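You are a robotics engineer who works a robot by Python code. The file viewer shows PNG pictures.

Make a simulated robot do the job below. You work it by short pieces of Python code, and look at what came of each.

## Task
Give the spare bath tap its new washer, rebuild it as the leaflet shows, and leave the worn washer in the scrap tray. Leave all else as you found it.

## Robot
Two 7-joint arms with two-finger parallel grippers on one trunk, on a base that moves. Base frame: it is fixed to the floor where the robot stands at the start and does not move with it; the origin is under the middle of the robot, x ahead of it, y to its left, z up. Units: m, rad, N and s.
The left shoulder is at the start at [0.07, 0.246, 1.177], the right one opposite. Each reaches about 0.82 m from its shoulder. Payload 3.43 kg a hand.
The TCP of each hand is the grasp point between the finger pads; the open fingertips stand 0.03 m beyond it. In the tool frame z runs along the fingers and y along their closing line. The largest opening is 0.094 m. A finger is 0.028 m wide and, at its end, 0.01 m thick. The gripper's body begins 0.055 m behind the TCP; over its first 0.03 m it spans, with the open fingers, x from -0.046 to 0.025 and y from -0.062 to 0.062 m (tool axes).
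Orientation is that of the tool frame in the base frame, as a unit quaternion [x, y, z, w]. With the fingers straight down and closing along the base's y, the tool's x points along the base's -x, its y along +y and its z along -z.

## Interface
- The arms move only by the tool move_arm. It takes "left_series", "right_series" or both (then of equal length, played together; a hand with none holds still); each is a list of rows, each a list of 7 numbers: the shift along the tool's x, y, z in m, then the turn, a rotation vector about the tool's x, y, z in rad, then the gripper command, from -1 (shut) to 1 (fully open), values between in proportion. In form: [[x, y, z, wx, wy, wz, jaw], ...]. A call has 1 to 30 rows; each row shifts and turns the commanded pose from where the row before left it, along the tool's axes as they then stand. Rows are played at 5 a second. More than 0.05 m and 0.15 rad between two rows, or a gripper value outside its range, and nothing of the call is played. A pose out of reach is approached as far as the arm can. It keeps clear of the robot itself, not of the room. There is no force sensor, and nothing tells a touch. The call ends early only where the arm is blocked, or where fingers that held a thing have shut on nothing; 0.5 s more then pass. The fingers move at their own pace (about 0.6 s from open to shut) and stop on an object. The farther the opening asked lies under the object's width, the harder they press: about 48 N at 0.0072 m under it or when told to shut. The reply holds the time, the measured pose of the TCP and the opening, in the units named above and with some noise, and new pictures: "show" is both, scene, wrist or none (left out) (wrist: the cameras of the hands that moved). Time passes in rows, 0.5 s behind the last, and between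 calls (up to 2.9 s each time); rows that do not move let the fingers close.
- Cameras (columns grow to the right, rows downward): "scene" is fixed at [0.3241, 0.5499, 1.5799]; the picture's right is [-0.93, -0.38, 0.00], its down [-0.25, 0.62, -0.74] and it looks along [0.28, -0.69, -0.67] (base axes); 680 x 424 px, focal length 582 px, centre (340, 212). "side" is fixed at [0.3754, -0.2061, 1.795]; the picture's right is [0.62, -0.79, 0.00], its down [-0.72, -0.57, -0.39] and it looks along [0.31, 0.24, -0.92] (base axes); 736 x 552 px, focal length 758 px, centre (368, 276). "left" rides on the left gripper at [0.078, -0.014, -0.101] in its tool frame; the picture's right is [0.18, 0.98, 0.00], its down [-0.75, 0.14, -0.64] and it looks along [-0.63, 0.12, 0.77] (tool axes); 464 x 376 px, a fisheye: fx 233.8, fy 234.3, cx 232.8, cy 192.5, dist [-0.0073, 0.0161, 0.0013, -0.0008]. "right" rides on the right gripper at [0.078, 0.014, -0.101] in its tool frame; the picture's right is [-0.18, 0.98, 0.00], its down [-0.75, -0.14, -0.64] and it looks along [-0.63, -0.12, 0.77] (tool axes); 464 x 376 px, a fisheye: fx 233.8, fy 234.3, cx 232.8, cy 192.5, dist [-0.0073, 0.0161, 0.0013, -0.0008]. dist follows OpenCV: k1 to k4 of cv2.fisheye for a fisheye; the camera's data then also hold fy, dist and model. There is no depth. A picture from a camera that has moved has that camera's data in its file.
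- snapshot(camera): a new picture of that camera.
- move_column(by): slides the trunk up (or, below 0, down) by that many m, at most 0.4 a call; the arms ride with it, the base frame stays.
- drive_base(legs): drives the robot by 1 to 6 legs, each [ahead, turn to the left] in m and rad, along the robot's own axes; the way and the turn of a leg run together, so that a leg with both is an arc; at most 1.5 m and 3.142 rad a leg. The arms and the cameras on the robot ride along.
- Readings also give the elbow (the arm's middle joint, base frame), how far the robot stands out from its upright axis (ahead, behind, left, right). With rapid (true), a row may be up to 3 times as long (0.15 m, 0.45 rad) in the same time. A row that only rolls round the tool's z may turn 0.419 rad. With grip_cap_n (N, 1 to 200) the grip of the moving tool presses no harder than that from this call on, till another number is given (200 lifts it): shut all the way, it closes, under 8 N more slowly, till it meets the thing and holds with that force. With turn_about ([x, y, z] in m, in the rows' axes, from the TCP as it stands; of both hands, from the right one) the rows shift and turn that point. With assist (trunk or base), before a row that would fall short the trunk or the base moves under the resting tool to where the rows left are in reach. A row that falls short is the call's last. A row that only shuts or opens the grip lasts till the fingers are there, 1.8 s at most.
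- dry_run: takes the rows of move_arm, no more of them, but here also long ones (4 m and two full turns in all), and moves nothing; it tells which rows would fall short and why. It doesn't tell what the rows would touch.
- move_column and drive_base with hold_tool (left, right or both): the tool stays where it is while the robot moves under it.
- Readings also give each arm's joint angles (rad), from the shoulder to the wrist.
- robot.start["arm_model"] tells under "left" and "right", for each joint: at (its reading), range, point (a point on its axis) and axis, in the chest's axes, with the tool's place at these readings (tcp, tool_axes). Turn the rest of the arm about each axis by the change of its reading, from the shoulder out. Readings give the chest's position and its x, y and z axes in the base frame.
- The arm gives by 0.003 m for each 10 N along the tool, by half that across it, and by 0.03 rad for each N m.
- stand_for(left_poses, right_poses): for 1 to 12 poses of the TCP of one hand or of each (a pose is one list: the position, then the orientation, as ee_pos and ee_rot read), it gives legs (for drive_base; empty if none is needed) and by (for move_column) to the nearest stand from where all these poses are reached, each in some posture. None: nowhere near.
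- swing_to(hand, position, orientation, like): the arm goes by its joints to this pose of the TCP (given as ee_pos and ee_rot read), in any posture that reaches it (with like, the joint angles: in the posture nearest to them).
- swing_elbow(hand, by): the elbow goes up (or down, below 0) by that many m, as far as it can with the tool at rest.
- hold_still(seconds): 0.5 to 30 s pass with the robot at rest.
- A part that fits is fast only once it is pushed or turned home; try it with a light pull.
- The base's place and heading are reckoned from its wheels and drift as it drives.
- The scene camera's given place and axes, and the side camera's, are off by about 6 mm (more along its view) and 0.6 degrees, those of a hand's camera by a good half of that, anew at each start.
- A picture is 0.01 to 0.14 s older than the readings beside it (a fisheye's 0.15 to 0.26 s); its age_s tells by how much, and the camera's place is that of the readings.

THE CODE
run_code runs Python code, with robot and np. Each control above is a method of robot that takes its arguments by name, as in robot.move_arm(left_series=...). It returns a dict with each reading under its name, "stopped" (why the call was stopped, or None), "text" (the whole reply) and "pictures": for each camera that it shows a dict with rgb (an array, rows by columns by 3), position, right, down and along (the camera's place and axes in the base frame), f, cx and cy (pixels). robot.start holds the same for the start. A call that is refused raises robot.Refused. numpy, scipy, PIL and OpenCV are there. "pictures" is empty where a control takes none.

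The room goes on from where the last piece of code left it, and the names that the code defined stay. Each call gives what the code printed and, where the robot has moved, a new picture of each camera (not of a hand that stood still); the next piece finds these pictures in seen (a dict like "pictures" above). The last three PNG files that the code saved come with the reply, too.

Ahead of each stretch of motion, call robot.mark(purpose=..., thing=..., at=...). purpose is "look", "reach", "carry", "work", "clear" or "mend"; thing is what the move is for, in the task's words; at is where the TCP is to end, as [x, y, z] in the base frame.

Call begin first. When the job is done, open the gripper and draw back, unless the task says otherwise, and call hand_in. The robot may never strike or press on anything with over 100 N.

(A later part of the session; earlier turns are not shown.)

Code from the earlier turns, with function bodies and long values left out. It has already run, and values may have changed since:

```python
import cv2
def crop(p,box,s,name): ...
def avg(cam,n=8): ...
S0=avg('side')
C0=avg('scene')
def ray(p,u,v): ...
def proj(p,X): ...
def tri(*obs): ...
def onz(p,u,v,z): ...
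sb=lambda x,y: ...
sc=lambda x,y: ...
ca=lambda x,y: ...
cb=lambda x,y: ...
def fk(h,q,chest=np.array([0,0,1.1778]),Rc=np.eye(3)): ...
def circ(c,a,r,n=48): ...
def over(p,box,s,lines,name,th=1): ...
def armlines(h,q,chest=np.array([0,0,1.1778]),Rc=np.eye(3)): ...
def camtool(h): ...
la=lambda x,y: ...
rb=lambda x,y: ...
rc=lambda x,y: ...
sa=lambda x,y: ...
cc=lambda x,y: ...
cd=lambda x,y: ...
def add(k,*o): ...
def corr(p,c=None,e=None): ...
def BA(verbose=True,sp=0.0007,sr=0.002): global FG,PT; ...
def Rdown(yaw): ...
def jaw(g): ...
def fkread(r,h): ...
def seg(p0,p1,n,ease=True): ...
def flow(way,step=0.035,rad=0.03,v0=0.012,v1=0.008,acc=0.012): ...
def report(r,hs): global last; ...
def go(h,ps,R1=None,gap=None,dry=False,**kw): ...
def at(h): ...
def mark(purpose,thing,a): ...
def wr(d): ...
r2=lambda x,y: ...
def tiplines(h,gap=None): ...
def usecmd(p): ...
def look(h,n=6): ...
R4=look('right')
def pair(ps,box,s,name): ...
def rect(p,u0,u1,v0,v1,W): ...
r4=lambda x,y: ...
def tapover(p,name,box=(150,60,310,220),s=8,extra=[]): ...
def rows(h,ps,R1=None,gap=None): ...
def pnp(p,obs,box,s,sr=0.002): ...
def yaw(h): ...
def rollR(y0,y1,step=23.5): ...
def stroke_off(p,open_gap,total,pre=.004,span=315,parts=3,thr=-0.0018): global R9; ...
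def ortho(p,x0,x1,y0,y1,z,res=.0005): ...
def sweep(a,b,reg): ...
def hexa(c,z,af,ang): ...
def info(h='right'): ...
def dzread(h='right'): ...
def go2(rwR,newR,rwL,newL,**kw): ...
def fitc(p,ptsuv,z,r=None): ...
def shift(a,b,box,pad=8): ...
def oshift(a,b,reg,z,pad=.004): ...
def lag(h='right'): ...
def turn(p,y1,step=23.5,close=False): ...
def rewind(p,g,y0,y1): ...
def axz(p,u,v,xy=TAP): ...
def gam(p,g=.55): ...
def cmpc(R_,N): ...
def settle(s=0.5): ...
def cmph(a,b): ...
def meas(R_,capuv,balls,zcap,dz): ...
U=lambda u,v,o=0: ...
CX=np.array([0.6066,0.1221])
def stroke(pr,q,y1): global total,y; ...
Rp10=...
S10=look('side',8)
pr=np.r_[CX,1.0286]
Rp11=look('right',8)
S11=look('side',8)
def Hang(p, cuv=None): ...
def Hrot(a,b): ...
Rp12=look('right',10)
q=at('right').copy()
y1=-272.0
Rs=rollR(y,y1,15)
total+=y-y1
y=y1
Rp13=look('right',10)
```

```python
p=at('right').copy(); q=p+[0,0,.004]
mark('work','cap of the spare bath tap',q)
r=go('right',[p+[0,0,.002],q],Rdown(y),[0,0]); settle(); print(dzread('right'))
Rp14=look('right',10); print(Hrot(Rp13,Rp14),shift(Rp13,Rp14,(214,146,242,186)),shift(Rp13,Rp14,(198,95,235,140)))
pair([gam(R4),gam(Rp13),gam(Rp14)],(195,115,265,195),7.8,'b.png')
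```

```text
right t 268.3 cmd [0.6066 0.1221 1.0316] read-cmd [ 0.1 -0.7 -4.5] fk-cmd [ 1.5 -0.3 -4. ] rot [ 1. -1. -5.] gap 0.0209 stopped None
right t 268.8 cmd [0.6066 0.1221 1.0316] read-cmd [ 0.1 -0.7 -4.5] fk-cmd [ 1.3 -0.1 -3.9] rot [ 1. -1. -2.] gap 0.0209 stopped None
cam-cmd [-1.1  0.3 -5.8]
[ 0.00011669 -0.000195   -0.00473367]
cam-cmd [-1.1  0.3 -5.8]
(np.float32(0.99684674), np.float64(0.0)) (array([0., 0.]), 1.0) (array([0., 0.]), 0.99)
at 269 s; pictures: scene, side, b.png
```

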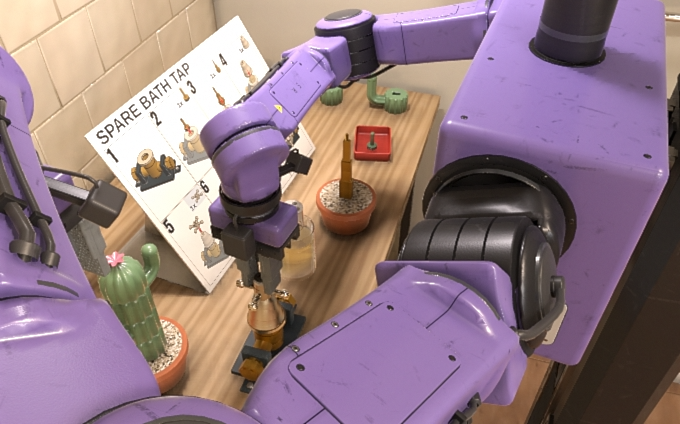

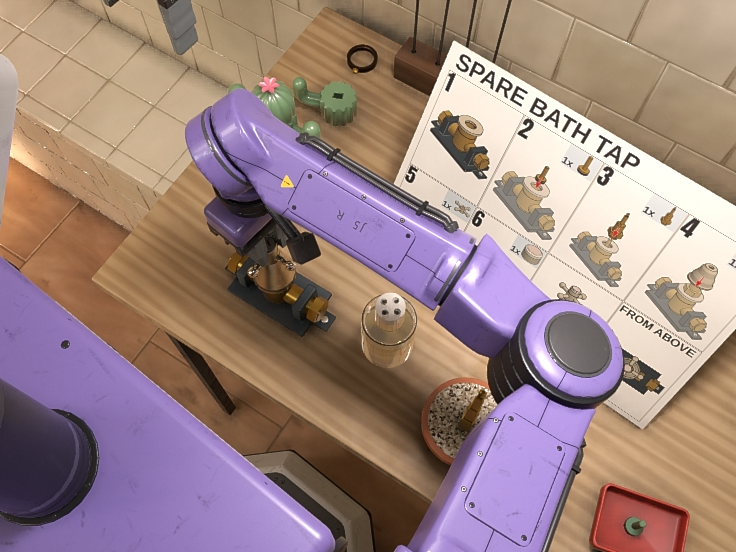

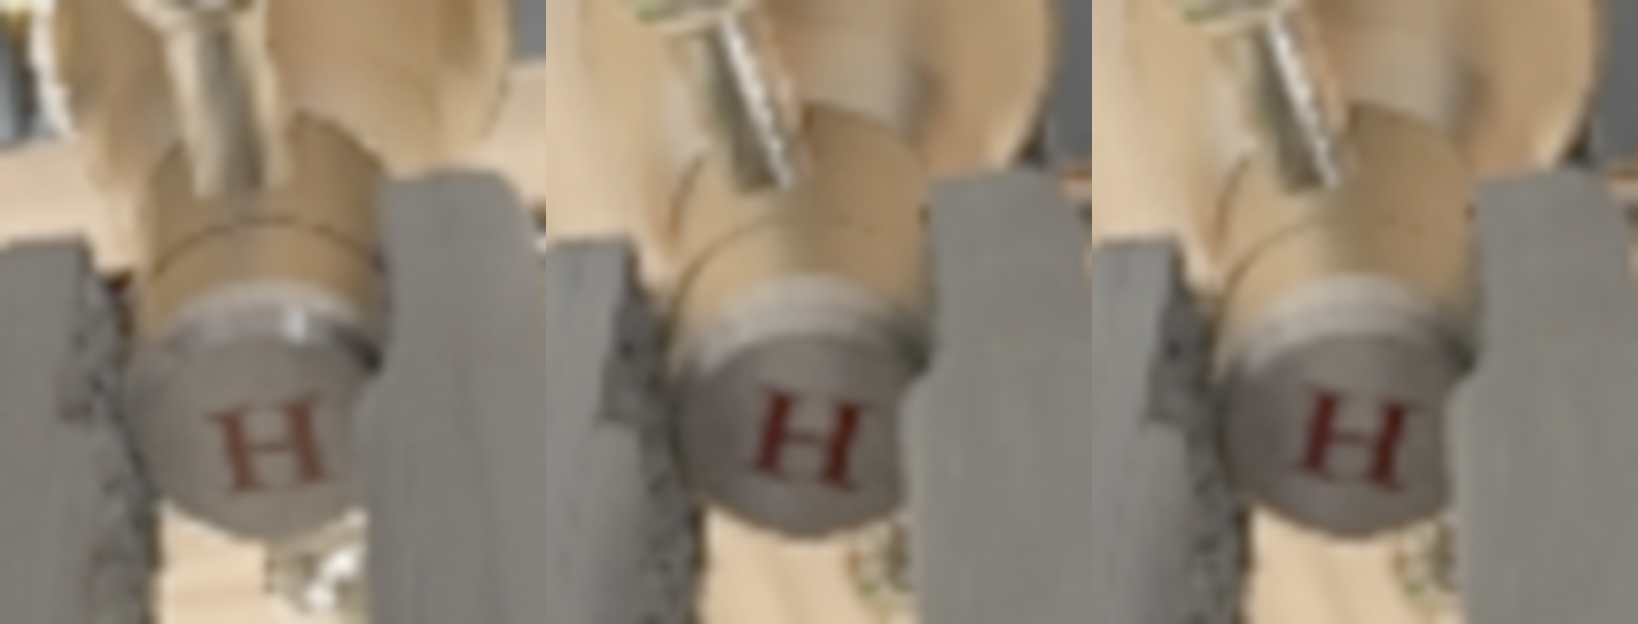

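```python
p=at('right').copy(); e=np.array([0.595,0.0,1.175])
ps=flow([p,[p[0],p[1],1.11],e],step=0.032,rad=0.04,v0=0.008,v1=0.008,acc=0.008)
n=len(ps); ys=y+8.0*np.arange(1,n+1); gs=list(np.interp(np.arange(n),[0,1,5],[0.04,0.04,0.094]))
go('right',[p]+ps,[Rdown(y)]+[Rdown(a) for a in ys],[0.04]+gs,dry=True)
rw,_=rows('right',[p]+ps,[Rdown(y)]+[Rdown(a) for a in ys],[0.04]+gs)
if 'every row' in robot.dry_run(right_series=rw)['text']:
    mark('clear','cap of the spare bath tap',e)
    r=go('right',[p]+ps,[Rdown(y)]+[Rdown(a) for a in ys],[0.04]+gs); y=ys[-1]; settle(1.0); info()
    Sf=look('side',10); Cf=look('scene',10); Rf=look('right',10)
    pair([S0,Sf],(215,205,345,345),6,'a.png')
    pair([C0,Cf],(220,250,320,400),6,'b.png')
    pair([S0,Sf],(0,0,736,552),1.1,'t.png')
```

```text
10 every row is in reach
right t 271.6 cmd [0.595 0.    1.175] read-cmd [ 0.  -0.7 -1.2] fk-cmd [ 1.  -0.1 -1.8] rot [ 6. -3.  1.] gap 0.0941 stopped None
right t 272.6 cmd [0.595 0.    1.175] read-cmd [-0.1 -0.5 -1.2] fk-cmd [ 1.   0.1 -1.8] rot [ 6. -3. -1.] gap 0.0941 stopped None
[0.6168, -0.3295, 1.2957] [1.717, 0.393, 1.803, 2.068, 1.065, 2.18, 1.302] [] [0.2701, 0.0006, 1.2468]
cam-cmd [-0.9 -0.6 -1. ]
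at 273 s; pictures: scene, right, side, a.png, b.png, t.png
```

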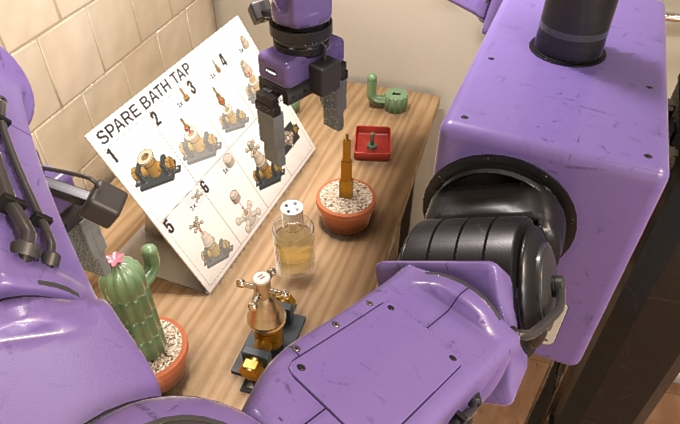

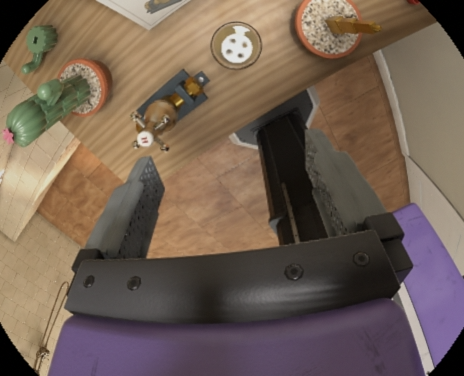

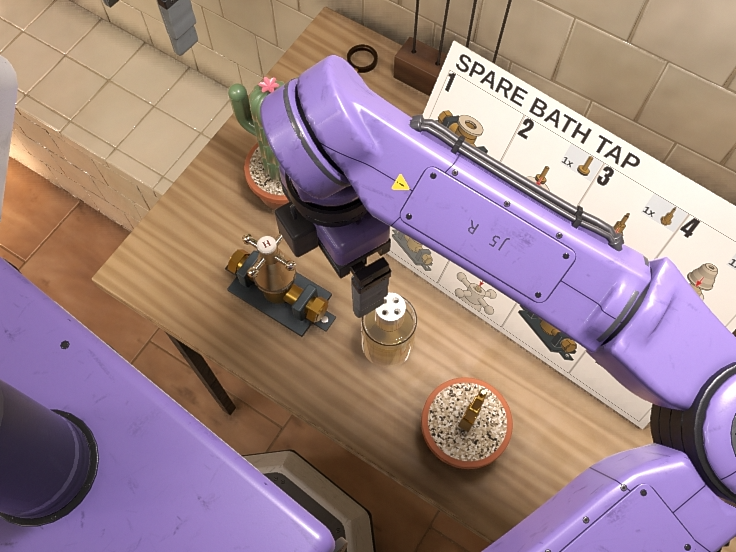

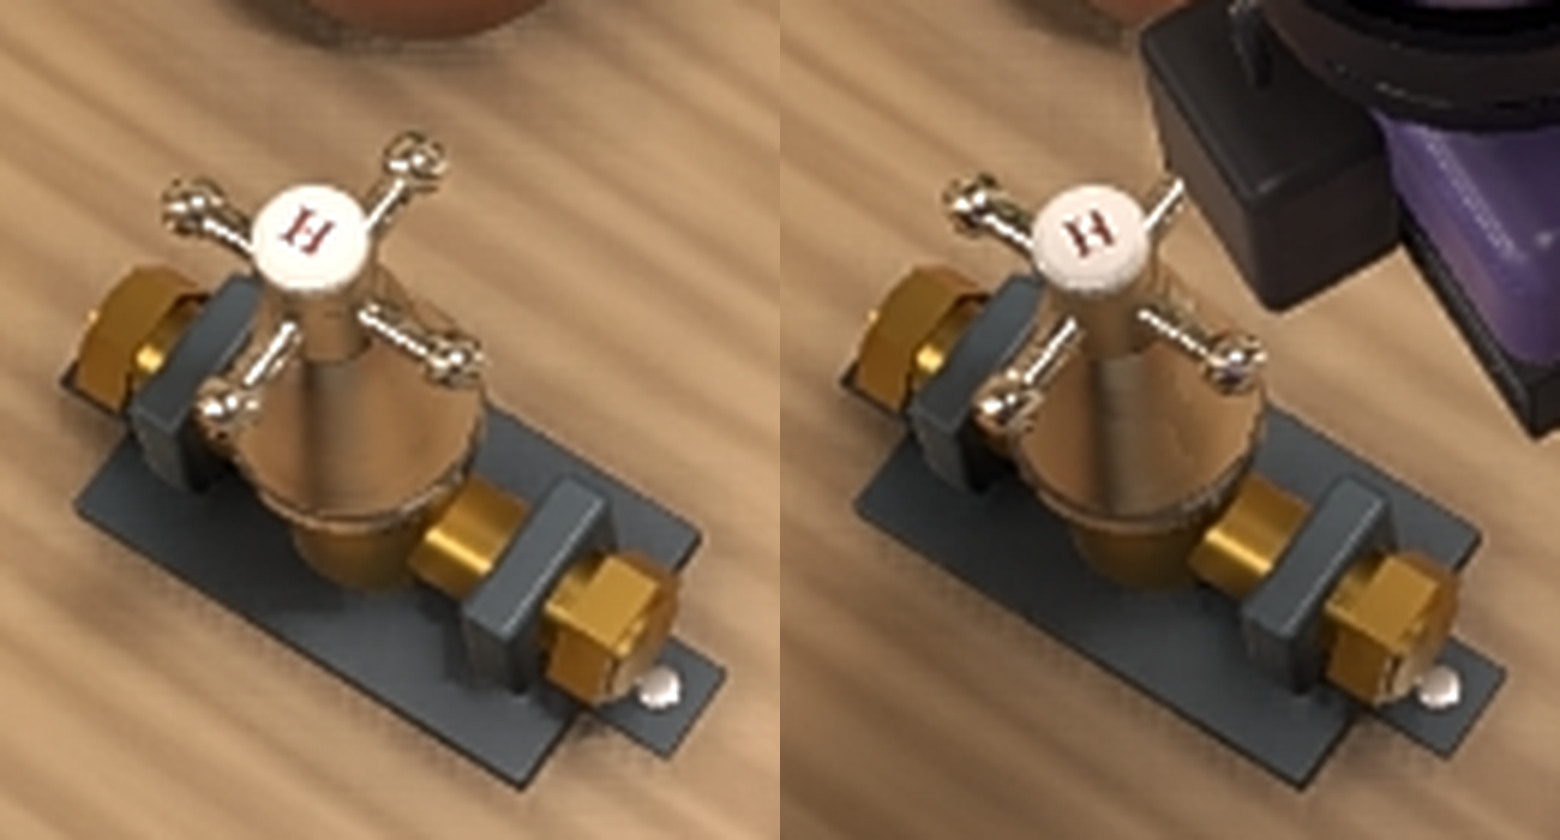

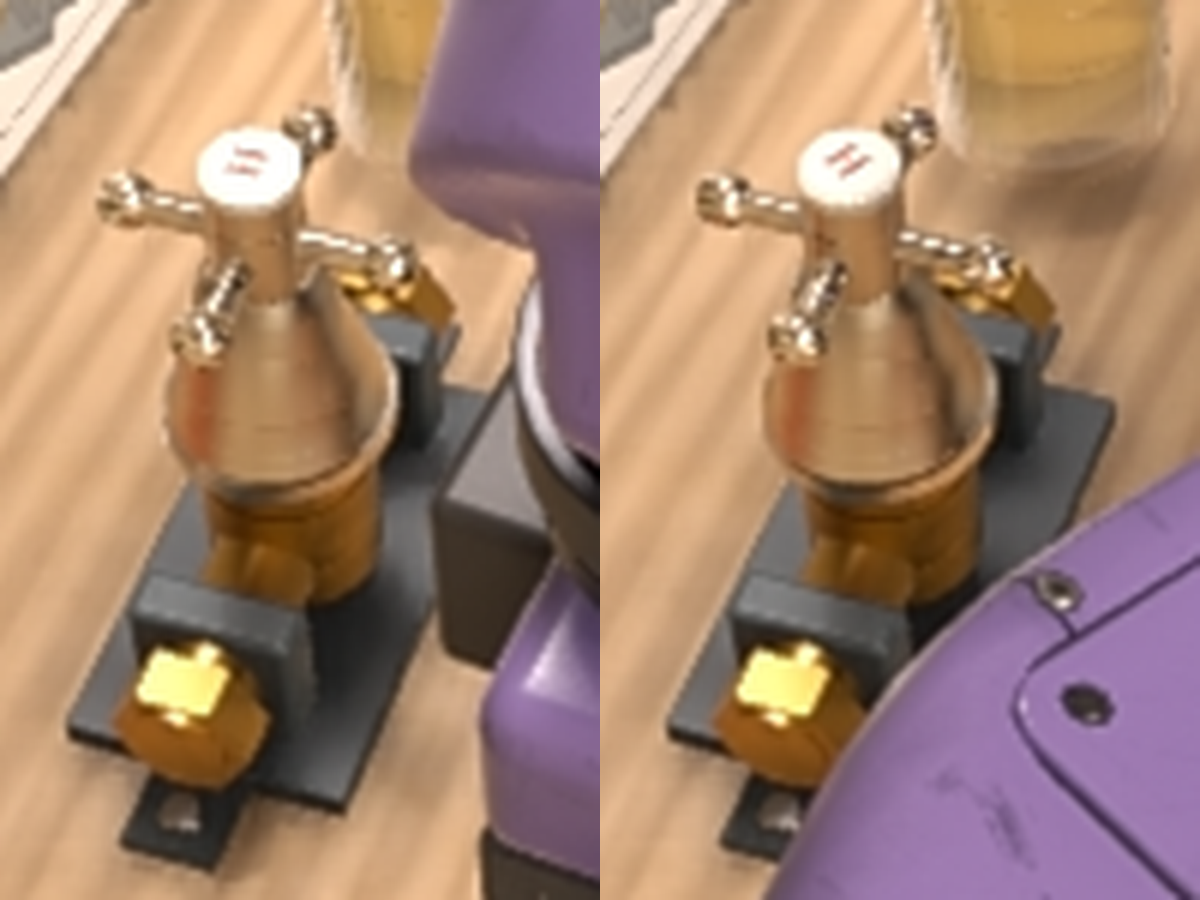

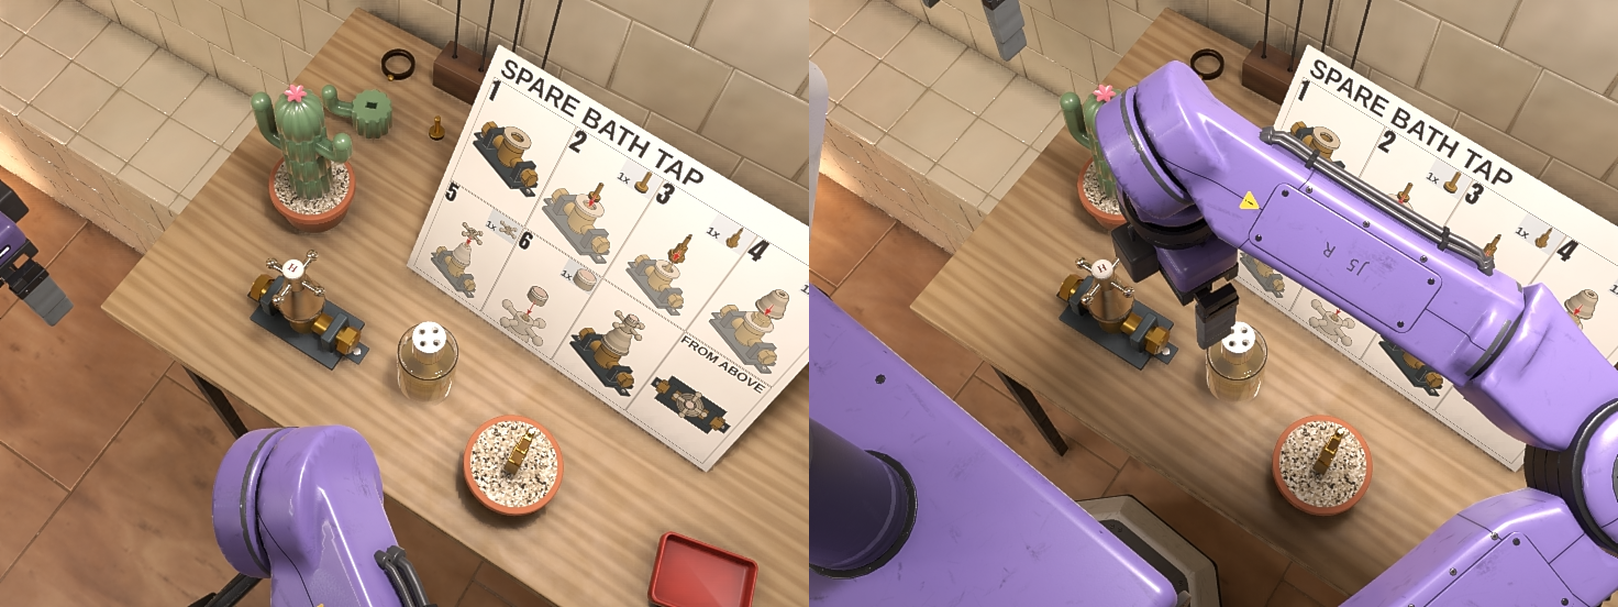

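Request:
hand_in()

```text
Handed in.
```

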